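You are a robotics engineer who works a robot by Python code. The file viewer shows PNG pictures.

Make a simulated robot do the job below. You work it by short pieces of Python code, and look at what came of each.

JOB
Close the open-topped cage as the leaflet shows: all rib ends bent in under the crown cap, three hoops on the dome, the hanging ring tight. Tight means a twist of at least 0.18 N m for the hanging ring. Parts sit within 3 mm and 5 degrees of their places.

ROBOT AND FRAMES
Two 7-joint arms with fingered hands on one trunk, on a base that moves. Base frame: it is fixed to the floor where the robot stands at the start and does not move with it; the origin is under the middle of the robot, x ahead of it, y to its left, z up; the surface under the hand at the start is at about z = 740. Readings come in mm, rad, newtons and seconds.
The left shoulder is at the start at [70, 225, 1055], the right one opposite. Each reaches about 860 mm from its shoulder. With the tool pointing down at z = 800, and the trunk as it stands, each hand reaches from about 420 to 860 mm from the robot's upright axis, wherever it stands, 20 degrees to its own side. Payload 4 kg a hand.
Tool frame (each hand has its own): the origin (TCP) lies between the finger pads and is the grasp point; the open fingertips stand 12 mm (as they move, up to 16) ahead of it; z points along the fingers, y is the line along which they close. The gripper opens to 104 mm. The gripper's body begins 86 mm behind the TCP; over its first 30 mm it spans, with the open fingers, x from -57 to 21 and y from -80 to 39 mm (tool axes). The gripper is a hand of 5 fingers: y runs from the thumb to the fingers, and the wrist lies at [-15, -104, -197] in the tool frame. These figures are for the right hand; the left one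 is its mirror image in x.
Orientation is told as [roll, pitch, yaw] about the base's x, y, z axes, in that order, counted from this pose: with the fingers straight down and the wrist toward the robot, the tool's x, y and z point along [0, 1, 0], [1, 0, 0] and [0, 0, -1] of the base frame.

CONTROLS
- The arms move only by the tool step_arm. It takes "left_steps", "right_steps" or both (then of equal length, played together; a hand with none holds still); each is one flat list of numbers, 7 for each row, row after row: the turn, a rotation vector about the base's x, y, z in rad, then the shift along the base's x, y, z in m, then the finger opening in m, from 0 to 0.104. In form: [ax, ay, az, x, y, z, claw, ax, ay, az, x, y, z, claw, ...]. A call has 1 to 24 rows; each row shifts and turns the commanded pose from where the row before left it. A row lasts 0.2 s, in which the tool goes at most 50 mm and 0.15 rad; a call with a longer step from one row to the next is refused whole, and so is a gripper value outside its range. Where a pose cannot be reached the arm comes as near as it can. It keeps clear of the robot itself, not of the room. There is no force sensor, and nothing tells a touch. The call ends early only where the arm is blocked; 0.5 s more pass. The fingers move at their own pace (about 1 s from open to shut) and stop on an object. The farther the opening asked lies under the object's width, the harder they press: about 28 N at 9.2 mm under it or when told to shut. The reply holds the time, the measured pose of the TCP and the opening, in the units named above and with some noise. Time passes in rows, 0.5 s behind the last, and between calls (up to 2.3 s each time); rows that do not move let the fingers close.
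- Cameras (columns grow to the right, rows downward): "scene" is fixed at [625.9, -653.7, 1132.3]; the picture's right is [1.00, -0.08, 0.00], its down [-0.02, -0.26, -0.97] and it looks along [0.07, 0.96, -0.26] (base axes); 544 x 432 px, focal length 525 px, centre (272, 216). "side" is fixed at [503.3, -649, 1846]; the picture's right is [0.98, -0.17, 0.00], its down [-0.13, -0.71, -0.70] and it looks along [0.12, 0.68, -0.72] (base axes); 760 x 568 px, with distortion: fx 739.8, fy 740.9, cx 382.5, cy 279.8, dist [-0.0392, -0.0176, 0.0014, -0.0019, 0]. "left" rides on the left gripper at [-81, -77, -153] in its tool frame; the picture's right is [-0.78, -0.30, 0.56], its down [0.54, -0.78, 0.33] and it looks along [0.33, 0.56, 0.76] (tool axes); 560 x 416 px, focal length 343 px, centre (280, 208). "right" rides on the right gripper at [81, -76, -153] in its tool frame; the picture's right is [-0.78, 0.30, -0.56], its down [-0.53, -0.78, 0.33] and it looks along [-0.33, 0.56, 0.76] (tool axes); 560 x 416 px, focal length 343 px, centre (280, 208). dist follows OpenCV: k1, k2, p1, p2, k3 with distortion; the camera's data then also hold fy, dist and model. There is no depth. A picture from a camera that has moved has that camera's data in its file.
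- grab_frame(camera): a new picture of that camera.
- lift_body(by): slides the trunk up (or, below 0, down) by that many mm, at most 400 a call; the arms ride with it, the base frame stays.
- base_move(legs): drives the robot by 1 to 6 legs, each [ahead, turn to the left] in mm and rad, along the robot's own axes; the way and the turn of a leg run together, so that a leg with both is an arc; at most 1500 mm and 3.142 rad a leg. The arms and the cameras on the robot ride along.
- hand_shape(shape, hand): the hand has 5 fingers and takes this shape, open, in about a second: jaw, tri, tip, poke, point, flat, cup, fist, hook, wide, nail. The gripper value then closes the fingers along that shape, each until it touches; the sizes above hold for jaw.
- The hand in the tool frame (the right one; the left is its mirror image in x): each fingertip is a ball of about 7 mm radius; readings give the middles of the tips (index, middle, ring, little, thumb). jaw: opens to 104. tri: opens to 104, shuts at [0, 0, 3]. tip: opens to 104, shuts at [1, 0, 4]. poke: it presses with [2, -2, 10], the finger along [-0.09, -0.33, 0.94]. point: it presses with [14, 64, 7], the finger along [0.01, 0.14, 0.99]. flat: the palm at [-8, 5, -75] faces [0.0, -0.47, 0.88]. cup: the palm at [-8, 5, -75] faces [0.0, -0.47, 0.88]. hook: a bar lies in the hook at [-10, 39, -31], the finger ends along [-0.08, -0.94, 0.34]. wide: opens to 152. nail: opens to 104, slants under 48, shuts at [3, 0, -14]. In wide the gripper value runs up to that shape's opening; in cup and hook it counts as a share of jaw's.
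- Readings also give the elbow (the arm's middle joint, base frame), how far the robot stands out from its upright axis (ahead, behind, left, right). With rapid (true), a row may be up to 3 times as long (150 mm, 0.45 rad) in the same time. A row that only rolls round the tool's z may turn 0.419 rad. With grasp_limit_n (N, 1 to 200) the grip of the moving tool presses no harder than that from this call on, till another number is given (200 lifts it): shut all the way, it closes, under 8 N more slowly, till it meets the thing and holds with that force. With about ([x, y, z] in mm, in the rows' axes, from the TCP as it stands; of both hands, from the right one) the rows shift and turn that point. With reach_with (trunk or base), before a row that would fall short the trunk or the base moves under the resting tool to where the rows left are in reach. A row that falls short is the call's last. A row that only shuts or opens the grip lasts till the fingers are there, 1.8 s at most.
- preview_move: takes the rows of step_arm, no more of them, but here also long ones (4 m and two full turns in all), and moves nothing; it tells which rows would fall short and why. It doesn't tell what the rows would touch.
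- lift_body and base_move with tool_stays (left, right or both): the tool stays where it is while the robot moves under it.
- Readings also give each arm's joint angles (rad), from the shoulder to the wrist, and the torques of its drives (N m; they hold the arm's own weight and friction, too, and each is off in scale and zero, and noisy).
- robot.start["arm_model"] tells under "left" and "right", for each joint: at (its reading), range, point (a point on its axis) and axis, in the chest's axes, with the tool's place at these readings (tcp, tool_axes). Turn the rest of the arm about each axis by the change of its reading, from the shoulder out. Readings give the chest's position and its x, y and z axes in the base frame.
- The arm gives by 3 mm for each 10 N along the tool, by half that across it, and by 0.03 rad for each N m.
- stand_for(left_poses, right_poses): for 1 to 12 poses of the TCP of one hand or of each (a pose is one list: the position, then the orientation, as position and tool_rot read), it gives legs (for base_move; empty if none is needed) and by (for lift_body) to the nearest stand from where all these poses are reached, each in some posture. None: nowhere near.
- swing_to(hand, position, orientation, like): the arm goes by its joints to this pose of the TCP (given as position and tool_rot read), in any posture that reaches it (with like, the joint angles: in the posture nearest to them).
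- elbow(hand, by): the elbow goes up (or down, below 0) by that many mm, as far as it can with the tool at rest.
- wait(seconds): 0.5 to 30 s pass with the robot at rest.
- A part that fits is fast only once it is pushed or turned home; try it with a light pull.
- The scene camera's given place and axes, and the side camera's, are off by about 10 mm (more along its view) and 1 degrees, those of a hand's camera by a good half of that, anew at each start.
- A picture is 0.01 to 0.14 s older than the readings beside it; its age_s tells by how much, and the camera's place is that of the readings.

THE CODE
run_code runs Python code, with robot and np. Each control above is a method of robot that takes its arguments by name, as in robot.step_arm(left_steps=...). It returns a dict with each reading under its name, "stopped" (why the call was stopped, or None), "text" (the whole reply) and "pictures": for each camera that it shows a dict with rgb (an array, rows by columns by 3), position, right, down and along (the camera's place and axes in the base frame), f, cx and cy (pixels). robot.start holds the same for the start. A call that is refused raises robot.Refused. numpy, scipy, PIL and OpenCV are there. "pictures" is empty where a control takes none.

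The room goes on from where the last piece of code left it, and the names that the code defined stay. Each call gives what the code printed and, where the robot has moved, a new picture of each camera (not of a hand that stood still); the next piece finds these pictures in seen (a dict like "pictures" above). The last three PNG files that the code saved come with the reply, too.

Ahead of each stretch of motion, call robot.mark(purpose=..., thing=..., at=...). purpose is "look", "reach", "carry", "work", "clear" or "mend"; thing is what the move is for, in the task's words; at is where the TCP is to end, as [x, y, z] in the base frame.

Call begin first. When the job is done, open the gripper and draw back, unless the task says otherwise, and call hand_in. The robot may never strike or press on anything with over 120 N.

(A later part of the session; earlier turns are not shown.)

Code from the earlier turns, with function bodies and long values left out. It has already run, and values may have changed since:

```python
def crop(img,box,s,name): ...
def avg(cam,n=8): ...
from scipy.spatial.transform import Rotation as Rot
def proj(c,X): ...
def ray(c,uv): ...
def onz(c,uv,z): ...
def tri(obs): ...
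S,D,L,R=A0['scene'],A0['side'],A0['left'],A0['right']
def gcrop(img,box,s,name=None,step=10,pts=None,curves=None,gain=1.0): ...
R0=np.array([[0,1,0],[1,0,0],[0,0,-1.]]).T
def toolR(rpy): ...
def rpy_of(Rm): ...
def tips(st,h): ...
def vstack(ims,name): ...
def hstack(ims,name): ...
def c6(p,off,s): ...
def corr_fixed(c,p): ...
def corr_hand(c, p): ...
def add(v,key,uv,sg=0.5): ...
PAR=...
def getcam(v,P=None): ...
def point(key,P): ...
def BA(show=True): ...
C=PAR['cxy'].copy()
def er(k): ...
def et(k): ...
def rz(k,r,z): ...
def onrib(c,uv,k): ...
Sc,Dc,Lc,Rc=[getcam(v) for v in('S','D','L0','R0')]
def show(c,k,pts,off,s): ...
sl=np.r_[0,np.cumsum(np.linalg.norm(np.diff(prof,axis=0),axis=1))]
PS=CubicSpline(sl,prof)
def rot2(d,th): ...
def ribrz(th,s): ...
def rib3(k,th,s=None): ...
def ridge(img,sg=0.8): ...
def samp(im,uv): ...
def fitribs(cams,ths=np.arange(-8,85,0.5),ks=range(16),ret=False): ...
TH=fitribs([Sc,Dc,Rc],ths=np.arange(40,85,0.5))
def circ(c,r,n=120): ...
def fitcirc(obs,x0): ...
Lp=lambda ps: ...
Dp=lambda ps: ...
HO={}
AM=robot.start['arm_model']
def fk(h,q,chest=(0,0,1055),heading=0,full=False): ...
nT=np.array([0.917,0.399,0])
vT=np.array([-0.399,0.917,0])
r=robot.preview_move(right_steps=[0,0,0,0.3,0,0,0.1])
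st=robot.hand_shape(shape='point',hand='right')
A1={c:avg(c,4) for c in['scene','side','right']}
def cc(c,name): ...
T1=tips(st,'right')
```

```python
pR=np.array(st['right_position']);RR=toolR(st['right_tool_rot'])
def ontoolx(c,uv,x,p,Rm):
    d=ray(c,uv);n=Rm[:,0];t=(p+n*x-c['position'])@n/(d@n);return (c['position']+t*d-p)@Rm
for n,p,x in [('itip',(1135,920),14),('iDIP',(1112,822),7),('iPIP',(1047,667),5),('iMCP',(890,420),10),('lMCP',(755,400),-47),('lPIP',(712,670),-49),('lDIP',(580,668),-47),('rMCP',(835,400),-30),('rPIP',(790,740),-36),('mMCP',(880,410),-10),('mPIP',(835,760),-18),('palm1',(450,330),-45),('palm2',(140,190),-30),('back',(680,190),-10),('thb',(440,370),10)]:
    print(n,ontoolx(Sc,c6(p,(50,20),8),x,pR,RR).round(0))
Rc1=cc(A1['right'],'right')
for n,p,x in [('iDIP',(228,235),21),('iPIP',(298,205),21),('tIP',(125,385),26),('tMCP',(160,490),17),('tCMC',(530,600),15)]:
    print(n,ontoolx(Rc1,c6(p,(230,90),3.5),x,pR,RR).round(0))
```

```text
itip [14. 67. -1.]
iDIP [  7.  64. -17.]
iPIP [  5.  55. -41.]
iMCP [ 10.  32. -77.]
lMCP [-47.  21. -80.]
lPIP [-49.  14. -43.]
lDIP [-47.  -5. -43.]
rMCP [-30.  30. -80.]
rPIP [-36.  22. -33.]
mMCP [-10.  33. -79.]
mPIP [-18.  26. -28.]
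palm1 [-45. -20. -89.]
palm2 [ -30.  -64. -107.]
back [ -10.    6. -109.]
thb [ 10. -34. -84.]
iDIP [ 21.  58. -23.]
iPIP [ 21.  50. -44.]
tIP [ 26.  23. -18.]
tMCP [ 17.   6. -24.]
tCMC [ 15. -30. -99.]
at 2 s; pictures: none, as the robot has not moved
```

```python
def caps2pts(chains,step=4):
    P=[];Rr=[]
    for ch in chains:
        for (a,ra),(b,rb) in zip(ch[:-1],ch[1:]):
            a=np.array(a,float);b=np.array(b,float);n=max(2,int(np.linalg.norm(b-a)/max(step,ra*0.6))+1)
            for t in np.linspace(0,1,n):P.append(a+(b-a)*t);Rr.append(ra+(rb-ra)*t)
    return np.array(P),np.array(Rr)
BALL=np.array([13.8,66.1,-2.3]);DIP=np.array([13.5,63,-18.])
body=[[((x,20,-85),14),((x,-50,-115),18)] for x in(-42,-26,-10,5)]+[[((-15,-60,-138),40),((-15,-104,-197),45)],[((20,-76,-153),15),((81,-76,-153),25)]]
PT_rest=caps2pts([[((9,31,-78),10),((12,54,-42),8.5),((13.2,60,-26),8)],
 [((-10,33,-79),10),((-10,26,-28),9),((-9,-2,-35),8.5),((-9,-7,-56),7)],
 [((-27,30,-80),10),((-27,22,-33),9),((-26,-4,-38),8.5),((-25,-9,-59),7)],
 [((-44,21,-80),10),((-42,14,-43),8.5),((-40,-5,-43),8),((-38,-11,-60),7)],
 [((5,-30,-95),17),((14,-5,-50),13),((18,15,-24),9),((17,32,-28),8)]]+body)
PT_dist=caps2pts([[(tuple(DIP),7.3),(tuple(BALL),7)]],step=2)
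from scipy.spatial.distance import cdist
SS=np.linspace(0,sl[-1],48)
STUD=np.array([[C[0],C[1],z] for z in np.linspace(1042,1066,8)])
def clear(P,Rr,p,Rm,X,rx=1.4):
    W=p+P@Rm.T;return (cdist(W,X)-Rr[:,None]).min()-rx
def ballpos(k,th,s,rad=8.4):
    q=ribrz(th,s)[0];t=rot2(PS(s,1),th)[0];t/=np.linalg.norm(t);n=np.array([t[1],-t[0]])
    b=q+n*rad;return rz(k,b[0],b[1])
def ik(h,p,Rm,q0,chest=(0,0,1055),heading=0,it=60,bias=0.0):
    q=np.array(q0,float);rg=np.array(AM[h]['range']);mid=rg.mean(1);half=(rg[:,1]-rg[:,0])/2
    for i in range(it):
        pp,RRm,pts,ax=fk(h,q,chest,heading,True)
        e=np.r_[(p-pp)/300,Rot.from_matrix(Rm@RRm.T).as_rotvec()]
        J=np.vstack([np.cross(ax,pp-pts).T/300,ax.T])
        Ji=J.T@np.linalg.inv(J@J.T+1e-4*np.eye(6))
        u=(q-mid)/half;g=-bias*u**7/half
        dq=Ji@e+(np.eye(7)-Ji@J)@g
        n=np.abs(dq).max()
        if n>0.3:dq*=0.3/n
        q=np.clip(q+dq,rg[:,0],rg[:,1])
        if n<1e-3:break
    return q,np.linalg.norm(e[:3])*300,np.linalg.norm(e[3:]),np.minimum(q-rg[:,0],rg[:,1]-q)
def oriR(yaw,pitch,roll): # degrees; pitch>0: fingers forward; roll>0: fingers to the left
    return Rot.from_euler('ZYX',[yaw,-pitch,roll],degrees=True).as_matrix()@R0
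def evalpush(k,Rm,s,state,end=-3):
    oth=np.vstack([rib3(j,state[j],SS) for j in range(16) if j!=k]+[STUD])
    c1=c2=c3=1e9
    for th in np.linspace(state[k]+3,end,7):
        p=ballpos(k,th,s)-Rm@BALL;own=rib3(k,th,SS)
        c1=min(c1,clear(*PT_rest,p,Rm,np.vstack([oth,own])))
        c2=min(c2,clear(*PT_dist,p,Rm,own))
        c3=min(c3,clear(*PT_dist,p,Rm,oth))
    return c1,c2,c3
state=dict(TH);state[10]=52
for k in [12,11,10,9,8,7,6]:
    out=[]
    for yaw in(-15,0,15,30,45):
        for pitch in(-15,0,15,30):
            for roll in(-30,-15,0,15,30,45):
                Rm=oriR(yaw,pitch,roll);c=evalpush(k,Rm,105,state)
                if c[0]>10 and c[1]>-0.5:out.append((yaw,pitch,roll,round(c[0])))
    print(k,out);state[k]=0
```

```text
12 [(45, -15, 45, 11)]
11 [(30, -15, 45, 14), (45, -15, 45, 13), (45, 0, 30, 11), (45, 0, 45, 15), (45, 15, 30, 14), (45, 15, 45, 17), (45, 30, 30, 18), (45, 30, 45, 19)]
10 [(0, -15, 30, 11), (0, -15, 45, 16), (0, 0, 30, 10), (0, 0, 45, 10), (15, -15, 30, 10), (15, -15, 45, 15), (15, 0, 30, 13), (15, 0, 45, 17), (15, 15, 30, 15), (15, 15, 45, 19), (15, 30, 30, 14), (15, 30, 45, 19), (30, -15, 45, 13), (30, 0, 30, 12), (30, 0, 45, 15), (30, 15, 0, 11), (30, 15, 15, 13), (30, 15, 30, 15), (30, 15, 45, 17), (30, 30, 15, 17), (30, 30, 30, 19), (30, 30, 45, 16), (45, -15, 45, 12), (45, 0, 30, 11), (45, 0, 45, 14), (45, 15, -15, 12), (45, 15, 0, 12), (45, 15, 15, 13), (45, 15, 30, 15), (45, 15, 45, 14), (45, 30, -15, 16), (45, 30, 0, 17), (45, 30, 15, 17), (45, 30, 30, 18), (45, 30, 45, 12)]
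9 [(-15, -15, 45, 12), (-15, 0, 45, 14), (-15, 15, 30, 12), (-15, 15, 45, 16), (-15, 30, 45, 18), (0, -15, 45, 11), (0, 0, 45, 13), (0, 15, 30, 12), (0, 15, 45, 16), (0, 30, 15, 14), (0, 30, 30, 16), (0, 30, 45, 18), (15, -15, 45, 10), (15, 0, 45, 12), (15, 15, 30, 12), (15, 15, 45, 15), (15, 30, 0, 13), (15, 30, 15, 14), (15, 30, 30, 16), (15, 30, 45, 14), (30, 0, 45, 11), (30, 15, -30, 11), (30, 15, 30, 11), (30, 15, 45, 13), (30, 30, -15, 14), (30, 30, 0, 13), (30, 30, 15, 14), (30, 30, 30, 15), (45, 15, -30, 11), (45, 15, 30, 10), (45, 15, 45, 10), (45, 30, -30, 15), (45, 30, -15, 14), (45, 30, 0, 13), (45, 30, 15, 13), (45, 30, 30, 14)]
8 [(-15, 0, 45, 11), (-15, 15, 45, 13), (-15, 30, 15, 11), (-15, 30, 30, 13), (-15, 30, 45, 16), (0, 0, 45, 10), (0, 15, 45, 13), (0, 30, -15, 10), (0, 30, 0, 10), (0, 30, 15, 11), (0, 30, 30, 13), (0, 30, 45, 12), (15, 15, 45, 12), (15, 30, -30, 10), (15, 30, -15, 11), (15, 30, 0, 10), (15, 30, 15, 11), (15, 30, 30, 13), (30, 30, -30, 13), (30, 30, -15, 11), (30, 30, 0, 10), (30, 30, 15, 11), (30, 30, 30, 12), (45, 30, -30, 13), (45, 30, -15, 11), (45, 30, 15, 10)]
7 [(-15, -15, 45, 11), (-15, 0, 30, 12), (-15, 0, 45, 12), (-15, 15, -15, 14), (-15, 15, 0, 14), (-15, 15, 15, 14), (-15, 15, 30, 15), (-15, 15, 45, 13), (-15, 30, -15, 18), (-15, 30, 0, 18), (-15, 30, 15, 18), (-15, 30, 30, 17), (0, 0, -30, 13), (0, 15, -30, 16), (0, 15, -15, 14), (0, 15, 0, 13), (0, 15, 15, 13), (0, 15, 30, 14), (0, 15, 45, 10), (0, 30, -30, 19), (0, 30, -15, 18), (0, 30, 0, 18), (0, 30, 15, 17), (0, 30, 30, 14), (15, -15, -30, 11), (15, 0, -30, 14), (15, 0, -15, 10), (15, 15, -30, 17), (15, 15, -15, 14), (15, 15, 0, 13), (15, 15, 15, 12), (15, 15, 30, 12), (15, 30, -30, 20), (15, 30, -15, 18), (15, 30, 0, 17), (15, 30, 15, 16), (15, 30, 30, 10), (30, -15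, -30, 12), (30, 0, -30, 14), (30, 0, -15, 10), (30, 15, -30, 17), (30, 15, -15, 14), (30, 15, 0, 12), (30, 15, 15, 10), (30, 30, -30, 20), (30, 30, -15, 18), (30, 30, 0, 16), (30, 30, 15, 11), (45, -15, -30, 13), (45, 0, -30, 14), (45, 0, -15, 10), (45, 15, -30, 17), (45, 15, -15, 13), (45, 15, 0, 10), (45, 30, -30, 18), (45, 30, -15, 17), (45, 30, 0, 12)]
6 [(-15, 0, -30, 13), (-15, 0, -15, 10), (-15, 15, -30, 17), (-15, 15, -15, 15), (-15, 15, 0, 13), (-15, 15, 15, 12), (-15, 15, 30, 13), (-15, 30, -30, 20), (-15, 30, -15, 18), (-15, 30, 0, 17), (-15, 30, 15, 17), (-15, 30, 30, 12), (0, -15, -30, 11), (0, 0, -30, 14), (0, 0, -15, 10), (0, 15, -30, 17), (0, 15, -15, 14), (0, 15, 0, 12), (0, 15, 15, 11), (0, 15, 30, 11), (0, 30, -30, 20), (0, 30, -15, 18), (0, 30, 0, 16), (0, 30, 15, 14), (15, -15, -30, 12), (15, 0, -30, 14), (15, 0, -15, 10), (15, 15, -30, 17), (15, 15, -15, 14), (15, 15, 0, 11), (15, 30, -30, 19), (15, 30, -15, 17), (15, 30, 0, 15), (30, -15, -30, 13), (30, 0, -30, 14), (30, 15, -30, 16), (30, 15, -15, 13), (30, 30, -30, 17), (30, 30, -15, 15), (30, 30, 0, 10), (45, -15, -30, 13), (45, 0, -30, 14), (45, 15, -30, 16), (45, 15, -15, 12), (45, 30, -30, 13), (45, 30, -15, 12)]
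at 2 s; pictures: none, as the robot has not moved
```

```python
from scipy.optimize import minimize
from scipy.spatial.transform import Slerp
WR={'right':np.array([-15,-104.5,-197.3]),'left':np.array([15,-104.5,-197.3])}
def shoulder(h,stance):
    x,y,hd,z=stance;s=225 if h=='left' else -225
    return np.array([x+70*np.cos(hd)-s*np.sin(hd),y+70*np.sin(hd)+s*np.cos(hd),z])
SE=100
def sof(th): return SE+7*np.radians(th)
def pushpose(k,th,Rm): return ballpos(k,th,sof(th))-Rm@BALL
def evalp(k,Ra,Rb,state,stance,end=-4,n=6):
    oth=np.vstack([rib3(j,state[j],SS) for j in range(16) if j!=k]+[STUD])
    c1=c2=c3=1e9;dm=0;rv=Rot.from_matrix(Rb@Ra.T).as_rotvec();sh=shoulder('right',stance)
    for f in np.linspace(0,1,n):
        th=(state[k]+3)*(1-f)+end*f;Rm=Rot.from_rotvec(rv*f).as_matrix()@Ra
        p=pushpose(k,th,Rm);own=rib3(k,th,np.r_[SS[:24:2],np.linspace(72,sl[-1],50)])
        c1=min(c1,clear(*PT_rest,p,Rm,np.vstack([oth,own])))
        c2=min(c2,clear(*PT_dist,p,Rm,own));c3=min(c3,clear(*PT_dist,p,Rm,oth))
        dm=max(dm,np.linalg.norm(p+Rm@WR['right']-sh))
    return c1,c2,c3,dm
def ang(Ra,Rb): return np.degrees(np.linalg.norm(Rot.from_matrix(Rb@Ra.T).as_rotvec()))
def optrib(k,state,stance,Rprev,x0s):
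    Rn=oriR(np.degrees(stance[2])+15,25,10)
    def cost(x):
        Ra=oriR(*x);c1,c2,c3,dm=evalp(k,Ra,Ra,state,stance)
        return max(0,13-c1)**2+30*max(0,-0.1-c2)**2+max(0,6-c3)**2+0.1*max(0,dm-605)**2+0.004*ang(Ra,Rprev)**2+0.002*ang(Ra,Rn)**2
    best=min((minimize(cost,x0,method='Nelder-Mead',options=dict(xatol=1,fatol=.02,initial_simplex=np.vstack([x0,x0+15*np.eye(3)]))) for x0 in map(lambda a:np.array(a,float),x0s)),key=lambda s:s.fun)
    return best.x,best.fun
ST0=(0,0,0,1055);ST1=(115,135,0.55,1055)
for order in([6,7,8,9,10,11,12,14,15,0,1,2,3,4],[12,11,10,9,8,7,6,4,3,2,1,0,15,14],[12,11,10,9,8,7,6,14,15,0,1,2,3,4]):
    state=dict(TH);state[10]=52;x=np.zeros(3);print(order)
    for k in order:
        stc=ST0 if 6<=k<=12 else ST1
        x,f=optrib(k,state,stc,oriR(*x),[x,(60,15,20)]);print(k,x.round(0),round(f,1),np.round(evalp(k,oriR(*x),oriR(*x),state,stc),1));state[k]=0
```

```text
[6, 7, 8, 9, 10, 11, 12, 14, 15, 0, 1, 2, 3, 4]
6 [ 7. 13. 15.] 284.8 [ -3.8   0.    9.9 487.4]
7 [ 13.   7. -14.] 5.4 [ 12.5   0.    9.9 534. ]
8 [  4.  31. -19.] 5.5 [ 12.7   0.    9.9 501.7]
9 [ 7. 29. -9.] 1.7 [ 13.    0.    9.7 459.8]
10 [10. 27. -3.] 0.8 [ 14.4   0.    9.2 441.5]
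11 [12. 29.  3.] 0.4 [ 12.9   0.    8.5 432.1]
12 [26. 34. 13.] 2.6 [ 12.4   0.    8.5 436.9]
14 [44. 19. 32.] 6.7 [ 12.3   0.    8.9 466. ]
15 [54. 10. 40.] 3.9 [ 12.5   0.    8.9 545.8]
0 [63.  0. 40.] 4.8 [ 12.6   0.    8.7 582.1]
1 [ 69. -11.  40.] 6.5 [ 12.6   0.    8.6 601.5]
2 [ 76. -19.  37.] 7.8 [ 12.5   0.    8.5 601.2]
3 [ 91. -19.  34.] 26.0 [  9.2   0.    8.3 608.8]
4 [112. -19.  34.] 38.3 [  8.4   0.    8.2 609.9]
[12, 11, 10, 9, 8, 7, 6, 4, 3, 2, 1, 0, 15, 14]
12 [60. 19. 30.] 28.5 [ 12.2   0.    9.9 606.4]
11 [45. 19. 23.] 4.2 [ 14.6   0.    9.9 511.1]
10 [35. 20. 19.] 1.9 [ 15.5   0.    9.9 457.8]
9 [27. 24. 17.] 0.9 [ 12.9   0.    9.9 426.5]
8 [21. 33. 18.] 0.8 [ 12.8   0.    9.3 409.4]
7 [19. 30. 16.] 0.3 [ 13.7   0.    8.1 425. ]
6 [14. 24.  8.] 0.6 [ 12.9   0.    7.8 462.8]
4 [  7.  24. -21.] 12.3 [ 12.    0.    8.3 387.3]
3 [  6.   9. -35.] 12.1 [ 12.3   0.    8.8 471.4]
2 [ 32. -42. -23.] 23.9 [ 12.4   0.    9.9 594.1]
1 [ 23. -43. -44.] 16.1 [ 12.2   0.    8.1 605.6]
0 [ 12. -42. -49.] 28.1 [  9.6   0.    5.6 607.2]
15 [ -5. -41. -51.] 47.5 [  7.9   0.    4.5 607.7]
14 [ 43. -45.  33.] 27.0 [ 11.9   0.    9.9 606. ]
[12, 11, 10, 9, 8, 7, 6, 14, 15, 0, 1, 2, 3, 4]
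12 [60. 19. 30.] 28.5 [ 12.2   0.    9.9 606.4]
11 [45. 19. 23.] 4.2 [ 14.6   0.    9.9 511.1]
10 [35. 20. 19.] 1.9 [ 15.5   0.    9.9 457.8]
9 [27. 24. 17.] 0.9 [ 12.9   0.    9.9 426.5]
8 [21. 33. 18.] 0.8 [ 12.8   0.    9.3 409.4]
7 [19. 30. 16.] 0.3 [ 13.7   0.    8.1 425. ]
6 [14. 24.  8.] 0.6 [ 12.9   0.    7.8 462.8]
14 [36. 14. 36.] 9.4 [ 12.1   0.    8.9 445.8]
15 [49.  7. 42.] 4.1 [ 12.5   0.    8.8 533.4]
0 [61. -1. 41.] 5.0 [ 12.7   0.    8.7 579.7]
1 [ 68. -12.  41.] 6.5 [ 12.7   0.    8.6 598.7]
2 [ 76. -20.  37.] 7.9 [ 12.7   0.    8.5 602.2]
3 [ 91. -19.  34.] 26.0 [  9.1   0.    8.3 608.6]
4 [112. -19.  34.] 38.3 [  8.4   0.    8.2 609.9]
at 2 s; pictures: none, as the robot has not moved
```

```python
CMD={h:[np.array(st[h+'_position']),toolR(st[h+'_tool_rot'])] for h in('left','right')}
GR={'left':104.,'right':0.}
LOG=[]
def rows(h,poses):
    p,Rm=CMD[h];o=[]
    for q in poses:
        g=q[2] if len(q)>2 else GR[h]
        o+=list(Rot.from_matrix(q[1]@Rm.T).as_rotvec())+list((q[0]-p)/1000)+[g/1000];p,Rm=q[0],q[1]
    return [float(x) for x in o]
def pose(s,h): return np.array(s[h+'_position']),toolR(s[h+'_tool_rot'])
def preview(left=None,right=None):
    kw={}
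    if left:kw['left_steps']=rows('left',left)
    if right:kw['right_steps']=rows('right',right)
    t=robot.preview_move(**kw)['text'];return ' | '.join(l for l in t.split('\n') if 'fingertips' not in l)
def go(left=None,right=None,quiet=False,**kw):
    global st
    for h,ps in(('left',left),('right',right)):
        if ps:kw[h+'_steps']=rows(h,ps)
    st=robot.step_arm(**kw);LOG.append(st)
    for h,ps in(('left',left),('right',right)):
        if ps:
            CMD[h]=[ps[-1][0].copy(),ps[-1][1].copy()]
            if len(ps[-1])>2:GR[h]=ps[-1][2]
            p,Rm=pose(st,h)
            if not quiet:print(h,'t',st['time'],'pos',p,'err',p-CMD[h][0],'rot err',np.degrees(Rot.from_matrix(Rm@CMD[h][1].T).as_rotvec()),'grip',st[h+'_grip_width'],'\n   q',st[h+'_joint angles'],'tau',st[h+'_joint torques'])
    if st['stopped']:print('STOPPED',st['stopped'],st['text'])
    return st
def slerp(Ra,Rb,f): return Rot.from_rotvec(Rot.from_matrix(Rb@Ra.T).as_rotvec()*f).as_matrix()@Ra
def ease(n,a=True,b=True):
    t=np.arange(1,n+1)/n
    if a and b:return 0.35*t+0.65*(0.5-0.5*np.cos(np.pi*t))
    if a:return 0.35*t+0.65*(1-np.cos(np.pi*t/2))
    if b:return 0.3*t+0.7*np.sin(np.pi*t/2)
    return t
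def bez(P,t):
    P=[np.array(p,float) for p in P]
    while len(P)>1:P=[a*(1-t)+b*t for a,b in zip(P[:-1],P[1:])]
    return P[0]
def allribs(state): return np.vstack([rib3(j,state[j],SS) for j in range(16)]+[STUD])
PT_all=(np.vstack([PT_rest[0],PT_dist[0]]),np.r_[PT_rest[1],PT_dist[1]])
def transit(b0,Ra,b1,Rb,state,d0,d1,n=None,want=11):
    # ball path: cubic curve that leaves along d0 and arrives along d1; bent until it clears the ribs
    X=allribs(state);ts=np.linspace(0.04,0.96,16)
    c0=clear(*PT_all,b0-Ra@BALL,Ra,X);c1=clear(*PT_all,b1-Rb@BALL,Rb,X)
    def cost(x):
        P=[b0,b0+x[:3],b1+x[3:],b1];B=np.array([bez(P,t) for t in np.r_[0,ts,1]]);c=np.linalg.norm(np.diff(B,axis=0),axis=1).sum()*0.05
        for t,b in zip(ts,B[1:-1]):
            Rm=slerp(Ra,Rb,t);need=min(want,c0+0.35*np.linalg.norm(b-b0),c1+0.25*np.linalg.norm(b-b1))
            c+=max(0,need-clear(*PT_all,b-Rm@BALL,Rm,X))**2
        return c+0.0005*(np.sum((x[:3]-d0)**2)+np.sum((x[3:]-d1)**2))
    x=minimize(cost,np.r_[d0,d1],method='Powell',options=dict(xtol=1,ftol=.01,maxfev=400)).x
    P=[b0,b0+x[:3],b1+x[3:],b1];tt=np.linspace(0,1,101);B=np.array([bez(P,t) for t in tt]);s=np.r_[0,np.cumsum(np.linalg.norm(np.diff(B,axis=0),axis=1))]
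    n=n or int(max(4,np.ceil(s[-1]/24),np.ceil(ang(Ra,Rb)/5.2)))
    f=np.interp(ease(n)*s[-1],s,0.5*tt+0.5*s/s[-1]);t2=np.interp(ease(n)*s[-1],s,tt)
    out=[(bez(P,t)-slerp(Ra,Rb,t)@BALL,slerp(Ra,Rb,t)) for t in t2]
    return out,[round(clear(*PT_all,p,Rm,X),1) for p,Rm in out]
def prepos(k,th,gap=9): return ballpos(k,th,sof(th),8.4+gap)
def pushrows(k,Rm,th0,th1,n=None):
    n=n or int(np.ceil((th0+5-th1)/8))
    return [(pushpose(k,th0+5+(th1-th0-5)*f,Rm),Rm) for f in ease(n)]
state=dict(TH);state[10]=52
ORI={12:(55,19,32),11:(45,19,23),10:(35,20,19),9:(27,24,17),8:(21,33,18),7:(19,30,16),6:(14,24,8)}
print(evalp(12,oriR(*ORI[12]),oriR(*ORI[12]),state,ST0))
Ra=CMD['right'][1];b0=CMD['right'][0]+Ra@BALL;Rb=oriR(*ORI[12])
tr,cl=transit(b0,Ra,prepos(12,state[12]),Rb,state,er(10.5)*40,er(12)*30);print(cl)
print(np.array([p+Rm@BALL for p,Rm in tr]))
pu=pushrows(12,Rb,state[12],0);print(np.array([p+Rm@BALL for p,Rm in pu]))
print(len(tr),len(pu),preview(right=tr+pu))
q=np.array(st['right_joint angles'])
for p,Rm in tr+pu:
    q,e1,e2,m=ik('right',p,Rm,q);print(q,round(e1,1),m.min().round(2))
```

```text
(np.float64(5.525110786526573), np.float64(0.0019325130699674453), np.float64(9.923785937198696), np.float64(588.596169249869))
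[np.float64(28.6), np.float64(26.9), np.float64(24.0), np.float64(20.8), np.float64(19.3), np.float64(20.8), np.float64(25.4), np.float64(32.3), np.float64(24.9), np.float64(17.9), np.float64(13.3), np.float64(11.3), np.float64(10.7), np.float64(9.0)]
[[ 575.32   27.79 1055.22]
 [ 577.96   22.94 1054.  ]
 [ 583.15   17.98 1052.19]
 [ 590.24   13.14 1049.95]
 [ 598.78    8.46 1047.39]
 [ 608.33    4.03 1044.61]
 [ 618.47   -0.06 1041.71]
 [ 628.77   -3.72 1038.81]
 [ 638.82   -6.85 1035.99]
 [ 648.21   -9.36 1033.37]
 [ 656.58  -11.17 1031.01]
 [ 663.64  -12.17 1029.  ]
 [ 669.09  -12.16 1027.39]
 [ 671.6   -10.04 1026.45]]
[[ 670.84   -3.19 1027.75]
 [ 669.8     6.15 1034.25]
 [ 668.34   19.3  1041.2 ]
 [ 666.53   35.62 1046.9 ]
 [ 664.52   53.78 1049.97]
 [ 662.49   71.99 1049.82]
 [ 660.67   88.43 1046.87]
 [ 659.19  101.76 1042.33]
 [ 658.13  111.32 1037.71]
 [ 657.5   117.01 1034.33]]
14 10 right hand would fall short: row 12, 13, 14 (row 12: joint 7 at its end (1 is at the shoulder); short by 12.0 mm and 0.087 rad; another posture of the arm reaches the last pose; with reach_with the robot looks for a place from which the rows are in reach)
[ 1.79  0.3  -1.21  1.76 -1.93  1.78 -1.83] 0.0 0.23
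[ 1.75  0.37 -1.18  1.79 -1.92  1.71 -1.9 ] 0.0 0.3
[ 1.71  0.43 -1.15  1.81 -1.91  1.63 -1.99] 0.0 0.38
[ 1.66  0.49 -1.12  1.81 -1.88  1.54 -2.09] 0.0 0.46
[ 1.61  0.53 -1.09  1.79 -1.85  1.46 -2.2 ] 0.0 0.54
[ 1.56  0.57 -1.06  1.75 -1.81  1.39 -2.32] 0.0 0.62
[ 1.52  0.59 -1.03  1.7  -1.75  1.32 -2.45] 0.0 0.55
[ 1.48  0.6  -1.    1.63 -1.69  1.27 -2.59] 0.0 0.41
[ 1.44  0.59 -0.97  1.56 -1.61  1.23 -2.74] 0.0 0.26
[ 1.41  0.58 -0.94  1.46 -1.53  1.21 -2.9 ] 0.0 0.1
[ 1.35  0.53 -0.84  1.36 -1.5   1.26 -3.  ] 1.7 0.0
[ 1.27  0.42 -0.65  1.25 -1.56  1.38 -3.  ] 7.2 0.0
[ 1.25  0.34 -0.53  1.1  -1.57  1.46 -3.  ] 13.1 0.0
[ 1.28  0.24 -0.42  0.89 -1.57  1.55 -3.  ] 20.6 0.0
[ 1.28  0.23 -0.43  0.9  -1.57  1.54 -3.  ] 20.1 0.0
[ 1.29  0.22 -0.44  0.91 -1.57  1.53 -3.  ] 19.3 0.0
[ 1.3   0.21 -0.46  0.92 -1.57  1.52 -3.  ] 18.3 0.0
[ 1.31  0.19 -0.48  0.93 -1.57  1.49 -3.  ] 17.2 0.0
[ 1.31  0.17 -0.5   0.94 -1.57  1.46 -3.  ] 16.3 0.0
[ 1.32  0.15 -0.53  0.95 -1.57  1.43 -3.  ] 15.5 0.0
[ 1.32  0.13 -0.56  0.95 -1.57  1.4  -3.  ] 14.9 0.0
[ 1.31  0.12 -0.58  0.96 -1.57  1.37 -3.  ] 14.6 0.0
[ 1.31  0.11 -0.6   0.96 -1.57  1.35 -3.  ] 14.5 0.0
[ 1.3   0.1  -0.61  0.96 -1.57  1.34 -3.  ] 14.4 0.0
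at 2 s; pictures: scene, side
```

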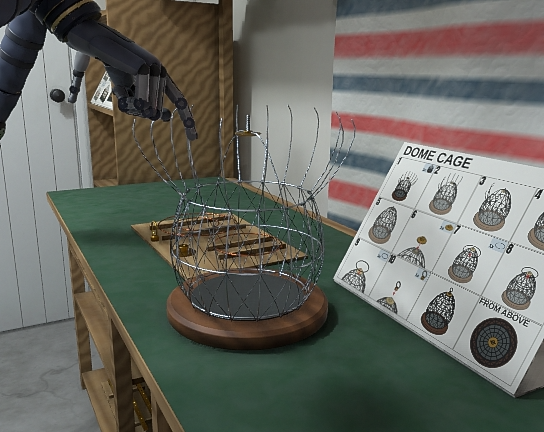

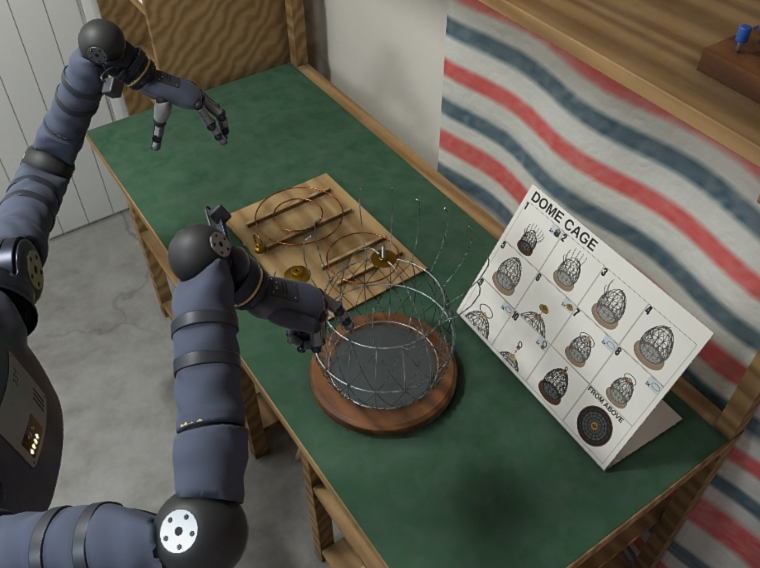

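```python
def flipw(q):
    q=np.array(q,float);q[4]+=np.pi if q[4]<0 else -np.pi;q[5]=-q[5];q[6]+=np.pi if q[6]<0 else -np.pi;return q
qR=np.array(st['right_joint angles']);print(flipw(qR),fk('right',flipw(qR))[0])
def ikst(h,p,Rm,q,stc,bias=0.05): return ik(h,p,Rm,q,(stc[0],stc[1],stc[3]),stc[2],bias=bias)
ORI.update({12:(30,32,15),14:(44,19,32),15:(54,10,40),0:(63,0,40),1:(69,-11,40),2:(76,-19,37),4:(7,24,-21),3:(6,9,-35)})
for name,q0 in(('now',qR),('flip',flipw(qR))):
    q=q0;print(name)
    for k in[11,10,9,8,7,6,4,3,12,14,15,0,1,2]:
        stc=ST0 if 6<=k<=11 else ST1;Rm=oriR(*ORI[k])
        for th in(state[k]+5,0):
            q,e1,e2,m=ikst('right',pushpose(k,th,Rm),Rm,q,stc);print(k,q,round(e1,1),m.min().round(2),fk('right',q,(stc[0],stc[1],stc[3]),stc[2],True)[2][3].round())
    for p in(HO['big'][:3]-vT*97,HO['mid'][:3]-vT*76,np.r_[C,970]-vT*97):
        q,e1,e2,m=ikst('right',p,oriR(113,0,0),q,ST1);print('hoop',q,round(e1,1),m.min().round(2))
```

```text
[ 1.82  0.25 -1.24  1.72  1.21 -1.84  1.36] [ 508.36   16.2  1052.83]
now
11 [ 1.35  0.66 -0.98  1.64 -1.47  1.01 -2.97] 0.0 0.03 [ 337. -414. 1006.]
11 [ 1.42  0.38 -1.07  1.44 -1.59  0.95 -2.9 ] 0.0 0.1 [ 380. -332. 1018.]
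10 [ 1.45  0.69 -1.12  2.   -1.9   0.98 -2.34] 0.2 0.51 [ 335. -421. 1032.]
10 [ 1.48  0.42 -1.19  1.69 -1.97  0.94 -2.39] 0.0 0.61 [ 378. -342. 1035.]
9 [ 1.47  0.57 -1.21  2.27 -2.34  1.21 -1.83] 0.3 0.25 [ 357. -387. 1033.]
9 [ 1.5   0.37 -1.26  1.83 -2.31  1.03 -2.02] 0.0 0.55 [ 384. -327. 1038.]
8 [ 1.5   0.3  -1.43  2.31 -2.77  1.43 -1.48] 0.0 0.09 [ 390. -305. 1036.]
8 [ 1.53  0.32 -1.42  1.9  -2.67  1.04 -1.66] 0.0 0.19 [ 389. -310. 1046.]
7 [ 1.7   0.12 -1.48  2.   -2.59  1.36 -1.44] 0.0 0.27 [ 397. -244. 1100.]
7 [ 1.66  0.22 -1.51  1.83 -2.58  1.1  -1.58] 0.0 0.28 [ 394. -279. 1086.]
6 [ 1.9  -0.14 -1.55  1.65 -2.33  1.41 -1.45] 0.0 0.26 [ 376. -158. 1159.]
6 [ 1.85  0.04 -1.6   1.65 -2.36  1.25 -1.56] 0.1 0.44 [ 388. -217. 1145.]
4 [ 2.39  0.1  -2.05  1.96 -1.68  1.81 -1.17] 0.0 0.2 [ 497.   89. 1290.]
4 [ 2.52  0.36 -2.13  2.31 -1.72  1.78 -1.11] 0.0 0.2 [ 509.   -7. 1304.]
3 [ 2.36  0.1  -2.14  1.61 -1.54  1.8  -1.69] 0.0 0.21 [ 505.   93. 1281.]
3 [ 2.51  0.32 -2.16  2.02 -1.51  1.81 -1.55] 0.0 0.2 [ 507.    7. 1304.]
12 [ 2.52  2.4  -1.78  2.38 -1.52  1.16 -3.  ] 2.4 0.0 [ 305. -291.  865.]
12 [ 2.33  2.04 -1.92  2.51 -2.    0.92 -2.37] 44.4 0.0 [ 372. -326.  958.]
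14 [ 2.97  1.81 -2.57  1.64 -1.05  1.17 -3.  ] 7.3 0.0 [ 465. -294.  987.]
14 [ 2.51  1.81 -2.14  2.1  -1.16  0.93 -2.96] 0.0 0.04 [ 438. -312.  999.]
15 [ 0.98  1.1  -0.34  1.21 -1.16  1.56 -3.  ] 11.2 0.0 [ 563. -197.  985.]
15 [ 0.45  1.19  0.12  1.8  -1.13  1.39 -2.97] 0.0 0.04 [ 513. -245.  955.]
0 [ 1.28  0.78 -0.33  0.96 -1.5   1.89 -3.  ] 9.2 0.0 [ 611.  -92. 1004.]
0 [ 0.91  1.01 -0.19  1.58 -1.22  1.73 -2.92] 0.0 0.08 [ 567. -178.  961.]
1 [ 1.49  0.66 -0.61  0.81 -1.47  1.97 -3.  ] 7.0 0.0 [ 622.  -45. 1050.]
1 [ 1.26  0.98 -0.59  1.41 -1.16  1.84 -2.91] 0.0 0.09 [ 593. -150. 1011.]
2 [ 1.61  0.58 -0.85  0.81 -1.38  2.01 -3.  ] 6.9 0.0 [ 622.  -15. 1080.]
2 [ 1.52  0.91 -0.92  1.3  -1.11  1.92 -2.98] 0.0 0.03 [ 607. -121. 1056.]
hoop [ 1.28  0.03 -1.28  0.89 -1.57  1.08 -3.  ] 32.5 0.0
hoop [ 1.19  0.33 -1.05  0.96 -1.56  1.27 -3.  ] 42.5 0.0
hoop [ 0.99  0.81 -0.14  1.54 -1.45  2.01 -3.  ] 51.6 0.0
flip
11 [ 1.35  0.66 -0.98  1.64  1.68 -1.01  0.17] 0.0 0.87 [ 337. -414. 1006.]
11 [ 1.42  0.38 -1.07  1.44  1.55 -0.95  0.24] 0.0 0.79 [ 380. -332. 1017.]
10 [ 1.45  0.69 -1.12  2.    1.24 -0.98  0.8 ] 0.2 0.51 [ 335. -421. 1032.]
10 [ 1.48  0.42 -1.18  1.69  1.17 -0.94  0.75] 0.0 0.82 [ 378. -342. 1034.]
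9 [ 1.46  0.57 -1.2   2.27  0.8  -1.21  1.3 ] 0.3 0.25 [ 357. -387. 1032.]
9 [ 1.49  0.37 -1.25  1.83  0.83 -1.04  1.12] 0.0 0.68 [ 384. -326. 1036.]
8 [ 1.4   0.29 -1.35  2.31  0.35 -1.46  1.56] 0.0 0.2 [ 388. -299. 1005.]
8 [ 1.44  0.3  -1.32  1.9   0.46 -1.09  1.38] 0.0 0.61 [ 389. -305. 1018.]
7 [ 1.51  0.09 -1.33  2.01  0.46 -1.46  1.52] 0.0 0.49 [ 400. -234. 1040.]
7 [ 1.48  0.2  -1.32  1.83  0.49 -1.2   1.38] 0.3 0.6 [ 396. -271. 1030.]
6 [ 1.7  -0.16 -1.39  1.65  0.65 -1.55  1.53] 0.0 0.24 [ 389. -152. 1099.]
6 [ 1.65  0.02 -1.4   1.65  0.65 -1.39  1.43] 0.1 0.42 [ 399. -213. 1086.]
4 [ 2.38  0.1  -2.04  1.97  1.45 -1.82  1.97] 0.0 0.19 [ 500.   89. 1288.]
4 [ 2.51  0.37 -2.13  2.31  1.42 -1.79  2.03] 0.0 0.2 [ 510.   -7. 1303.]
3 [ 2.35  0.1  -2.14  1.61  1.59 -1.81  1.45] 0.0 0.2 [ 507.   92. 1280.]
3 [ 2.5   0.32 -2.16  2.02  1.63 -1.81  1.6 ] 0.0 0.2 [ 508.    7. 1304.]
12 [ 2.49  2.4  -1.78  2.38  1.63 -1.14  0.08] 0.0 0.13 [ 302. -294.  870.]
12 [ 2.34  2.04 -1.92  2.51  1.14 -0.92  0.78] 44.6 0.0 [ 373. -326.  957.]
14 [ 2.24  1.69 -1.99  1.65  2.31 -1.02 -0.28] 0.0 0.56 [ 455. -308. 1036.]
14 [ 2.15  1.77 -1.84  2.1   2.06 -0.85  0.13] 0.0 0.42 [ 431. -319. 1024.]
15 [ 1.92  1.31 -1.8   1.22  2.58 -1.26 -0.41] 0.0 0.28 [ 541. -236. 1086.]
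15 [ 2.02  1.55 -1.78  1.8   2.4  -1.06 -0.08] 0.0 0.46 [ 486. -288. 1062.]
0 [ 1.84  1.02 -1.65  0.96  2.47 -1.5  -0.3 ] 0.0 0.39 [ 590. -156. 1104.]
0 [ 1.87  1.34 -1.59  1.58  2.4  -1.32 -0.05] 0.0 0.46 [ 536. -243. 1082.]
1 [ 1.83  0.8  -1.55  0.82  2.34 -1.69 -0.17] 0.0 0.32 [ 610.  -87. 1118.]
1 [ 1.86  1.15 -1.54  1.41  2.35 -1.55  0.03] 0.0 0.46 [ 571. -193. 1099.]
2 [ 1.88  0.66 -1.57  0.82  2.29 -1.79 -0.12] 0.0 0.21 [ 611.  -44. 1138.]
2 [ 1.9   0.99 -1.56  1.3   2.31 -1.72  0.02] 0.0 0.29 [ 590. -148. 1120.]
hoop [ 1.42  0.1  -1.62  0.99  1.88 -0.9  -0.69] 0.0 0.5
hoop [ 1.39  0.46 -1.55  1.11  1.97 -1.01 -0.95] 0.1 0.86
hoop [ 1.72  1.29 -1.41  1.64  2.19 -1.53 -0.99] 0.0 0.48
at 2 s; pictures: none, as the robot has not moved
```

```python
def optrib2(k,state,stance,Rprev,x0s,q0,wc=12):
    Rn=oriR(np.degrees(stance[2])+15,25,10)
    def cost(x):
        Ra=oriR(*x);c1,c2,c3,dm=evalp(k,Ra,Ra,state,stance)
        m=min(ikst('right',pushpose(k,th,Ra),Ra,q0,stance,bias=0)[3].min() for th in(state[k]+8,0))
        return max(0,wc-c1)**2+30*max(0,-0.1-c2)**2+max(0,6-c3)**2+0.1*max(0,dm-605)**2+0.004*ang(Ra,Rprev)**2+0.002*ang(Ra,Rn)**2+1000*max(0,0.2-m)**2
    best=min((minimize(cost,x0,method='Nelder-Mead',options=dict(xatol=1,fatol=.02,initial_simplex=np.vstack([x0,x0+10*np.eye(3)]))) for x0 in map(lambda a:np.array(a,float),x0s)),key=lambda s:s.fun)
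    return best.x,best.fun
s2=dict(state);x=np.array([35,20,20.])
for k in[11,10,9,8,7,6]:
    x,f=optrib2(k,s2,ST0,oriR(*x),[x],qR);ORI[k]=tuple(x.round());print(k,ORI[k],round(f,1),np.round(evalp(k,oriR(*x),oriR(*x),s2,ST0),1));s2[k]=0
Ra=CMD['right'][1];b0=CMD['right'][0]+Ra@BALL;Rb=oriR(*ORI[11])
tr,cl=transit(b0,Ra,prepos(11,state[11],12),Rb,state,er(10.5)*20,er(11)*25);print(np.array(cl))
print(np.array([p+Rm@BALL for p,Rm in tr]))
pu=pushrows(11,Rb,state[11],0)
print(len(tr),len(pu),preview(right=tr+pu))
```

```text
11 (np.float64(41.0), np.float64(6.0), np.float64(25.0)) 4.1 [ 11.7   0.   26.1 533.2]
10 (np.float64(32.0), np.float64(12.0), np.float64(19.0)) 2.0 [ 13.4   0.    9.9 475.1]
9 (np.float64(26.0), np.float64(21.0), np.float64(17.0)) 1.0 [ 11.9   0.    9.9 433. ]
8 (np.float64(21.0), np.float64(29.0), np.float64(20.0)) 0.8 [ 11.9   0.    9.  415.5]
7 (np.float64(19.0), np.float64(28.0), np.float64(16.0)) 0.3 [ 13.4   0.    7.9 428.6]
6 (np.float64(15.0), np.float64(23.0), np.float64(11.0)) 0.4 [ 11.9   0.    7.4 462. ]
[27.7 26.1 23.8 21.2 18.7 16.7 15.4 14.5 13.5 12. ]
[[ 575.99   29.69 1055.03]
 [ 577.86   27.2  1053.84]
 [ 580.8    24.36 1052.23]
 [ 584.56   21.38 1050.32]
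 [ 588.84   18.48 1048.25]
 [ 593.32   15.9  1046.15]
 [ 597.65   13.89 1044.19]
 [ 601.51   12.67 1042.5 ]
 [ 604.58   12.55 1041.23]
 [ 606.2    13.62 1040.64]]
10 8 every row is in reach
at 2 s; pictures: scene, side
```

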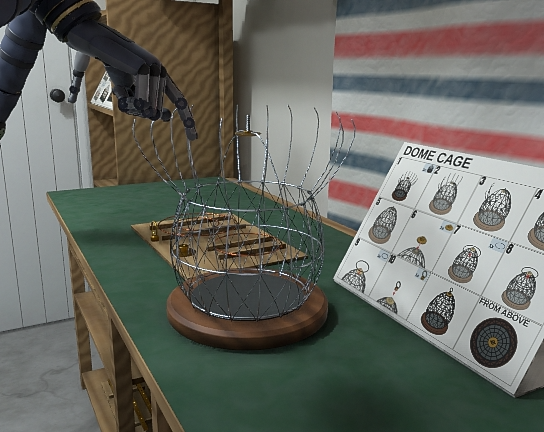

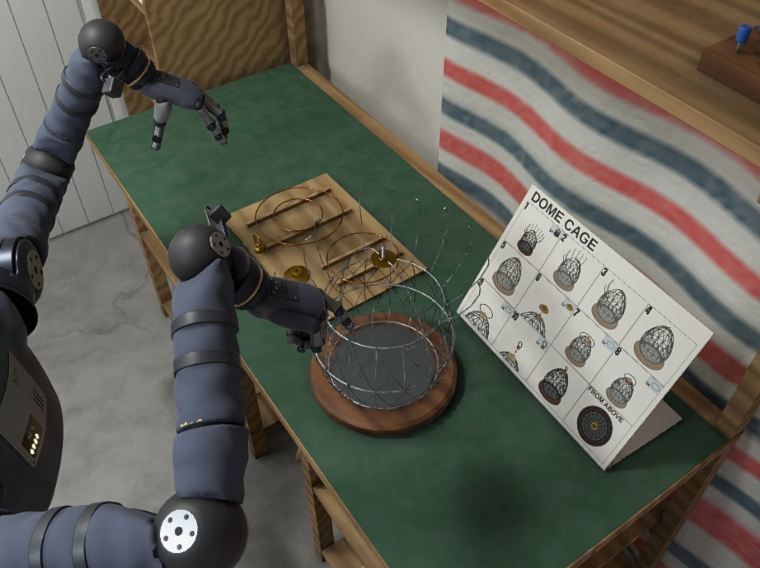

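```python
robot.mark(purpose="reach",thing="rib end",at=[float(v) for v in tr[-1][0]])
go(right=tr)
def snap(cams=('scene','side','right'),n=4):
    o={c:avg(c,n) for c in cams};return {c:cc(v,c) for c,v in o.items()},o
def ribcurves(c,state,n=14): return [proj(c,rib3(k,state[k],np.linspace(0,sl[-1],n))) for k in range(16)]
def look(state,hand='right',n=4):
    global Cn,Craw
    Cn,Craw=snap(('scene','side',hand),n);Tt=tips(st,hand)[:1]
    gcrop(Cn['scene']['rgb'],(130,80,360,225),6,'a.png',gain=1.4,curves=ribcurves(Cn['scene'],state),pts=proj(Cn['scene'],Tt))
    gcrop(Cn['side']['rgb'],(280,185,500,370),6,'b.png',gain=1.5,curves=ribcurves(Cn['side'],state),pts=proj(Cn['side'],Tt))
    gcrop(Cn[hand]['rgb'],(0,0,560,416),2.5,'c.png',gain=1.2,step=20,curves=ribcurves(Cn[hand],state),pts=proj(Cn[hand],Tt))
look(state);print(st['chest position'],st['right_fingertips'])
```

```text
right t 4.0 pos [ 565.1  -39.5 1025.4] err [ 0.32 -1.83 -0.46] rot err [-0.37 -0.12  0.16] grip 96.2 
   q [1.457, 0.581, -0.981, 1.553, -1.482, 1.267, -2.796] tau [15.76, 1.48, 9.32, 0.68, 0.36, -0.92, 0.16]
[0.3, -0.3, 1056.6] [[13.7, 62.9, -0.8], [-8.6, -7.1, -55.9], [-25.5, -10.3, -63.0], [-37.1, -9.5, -67.1], [17.7, 29.7, -27.6]]
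at 4 s; pictures: scene, right, side, a.png, b.png, c.png
```

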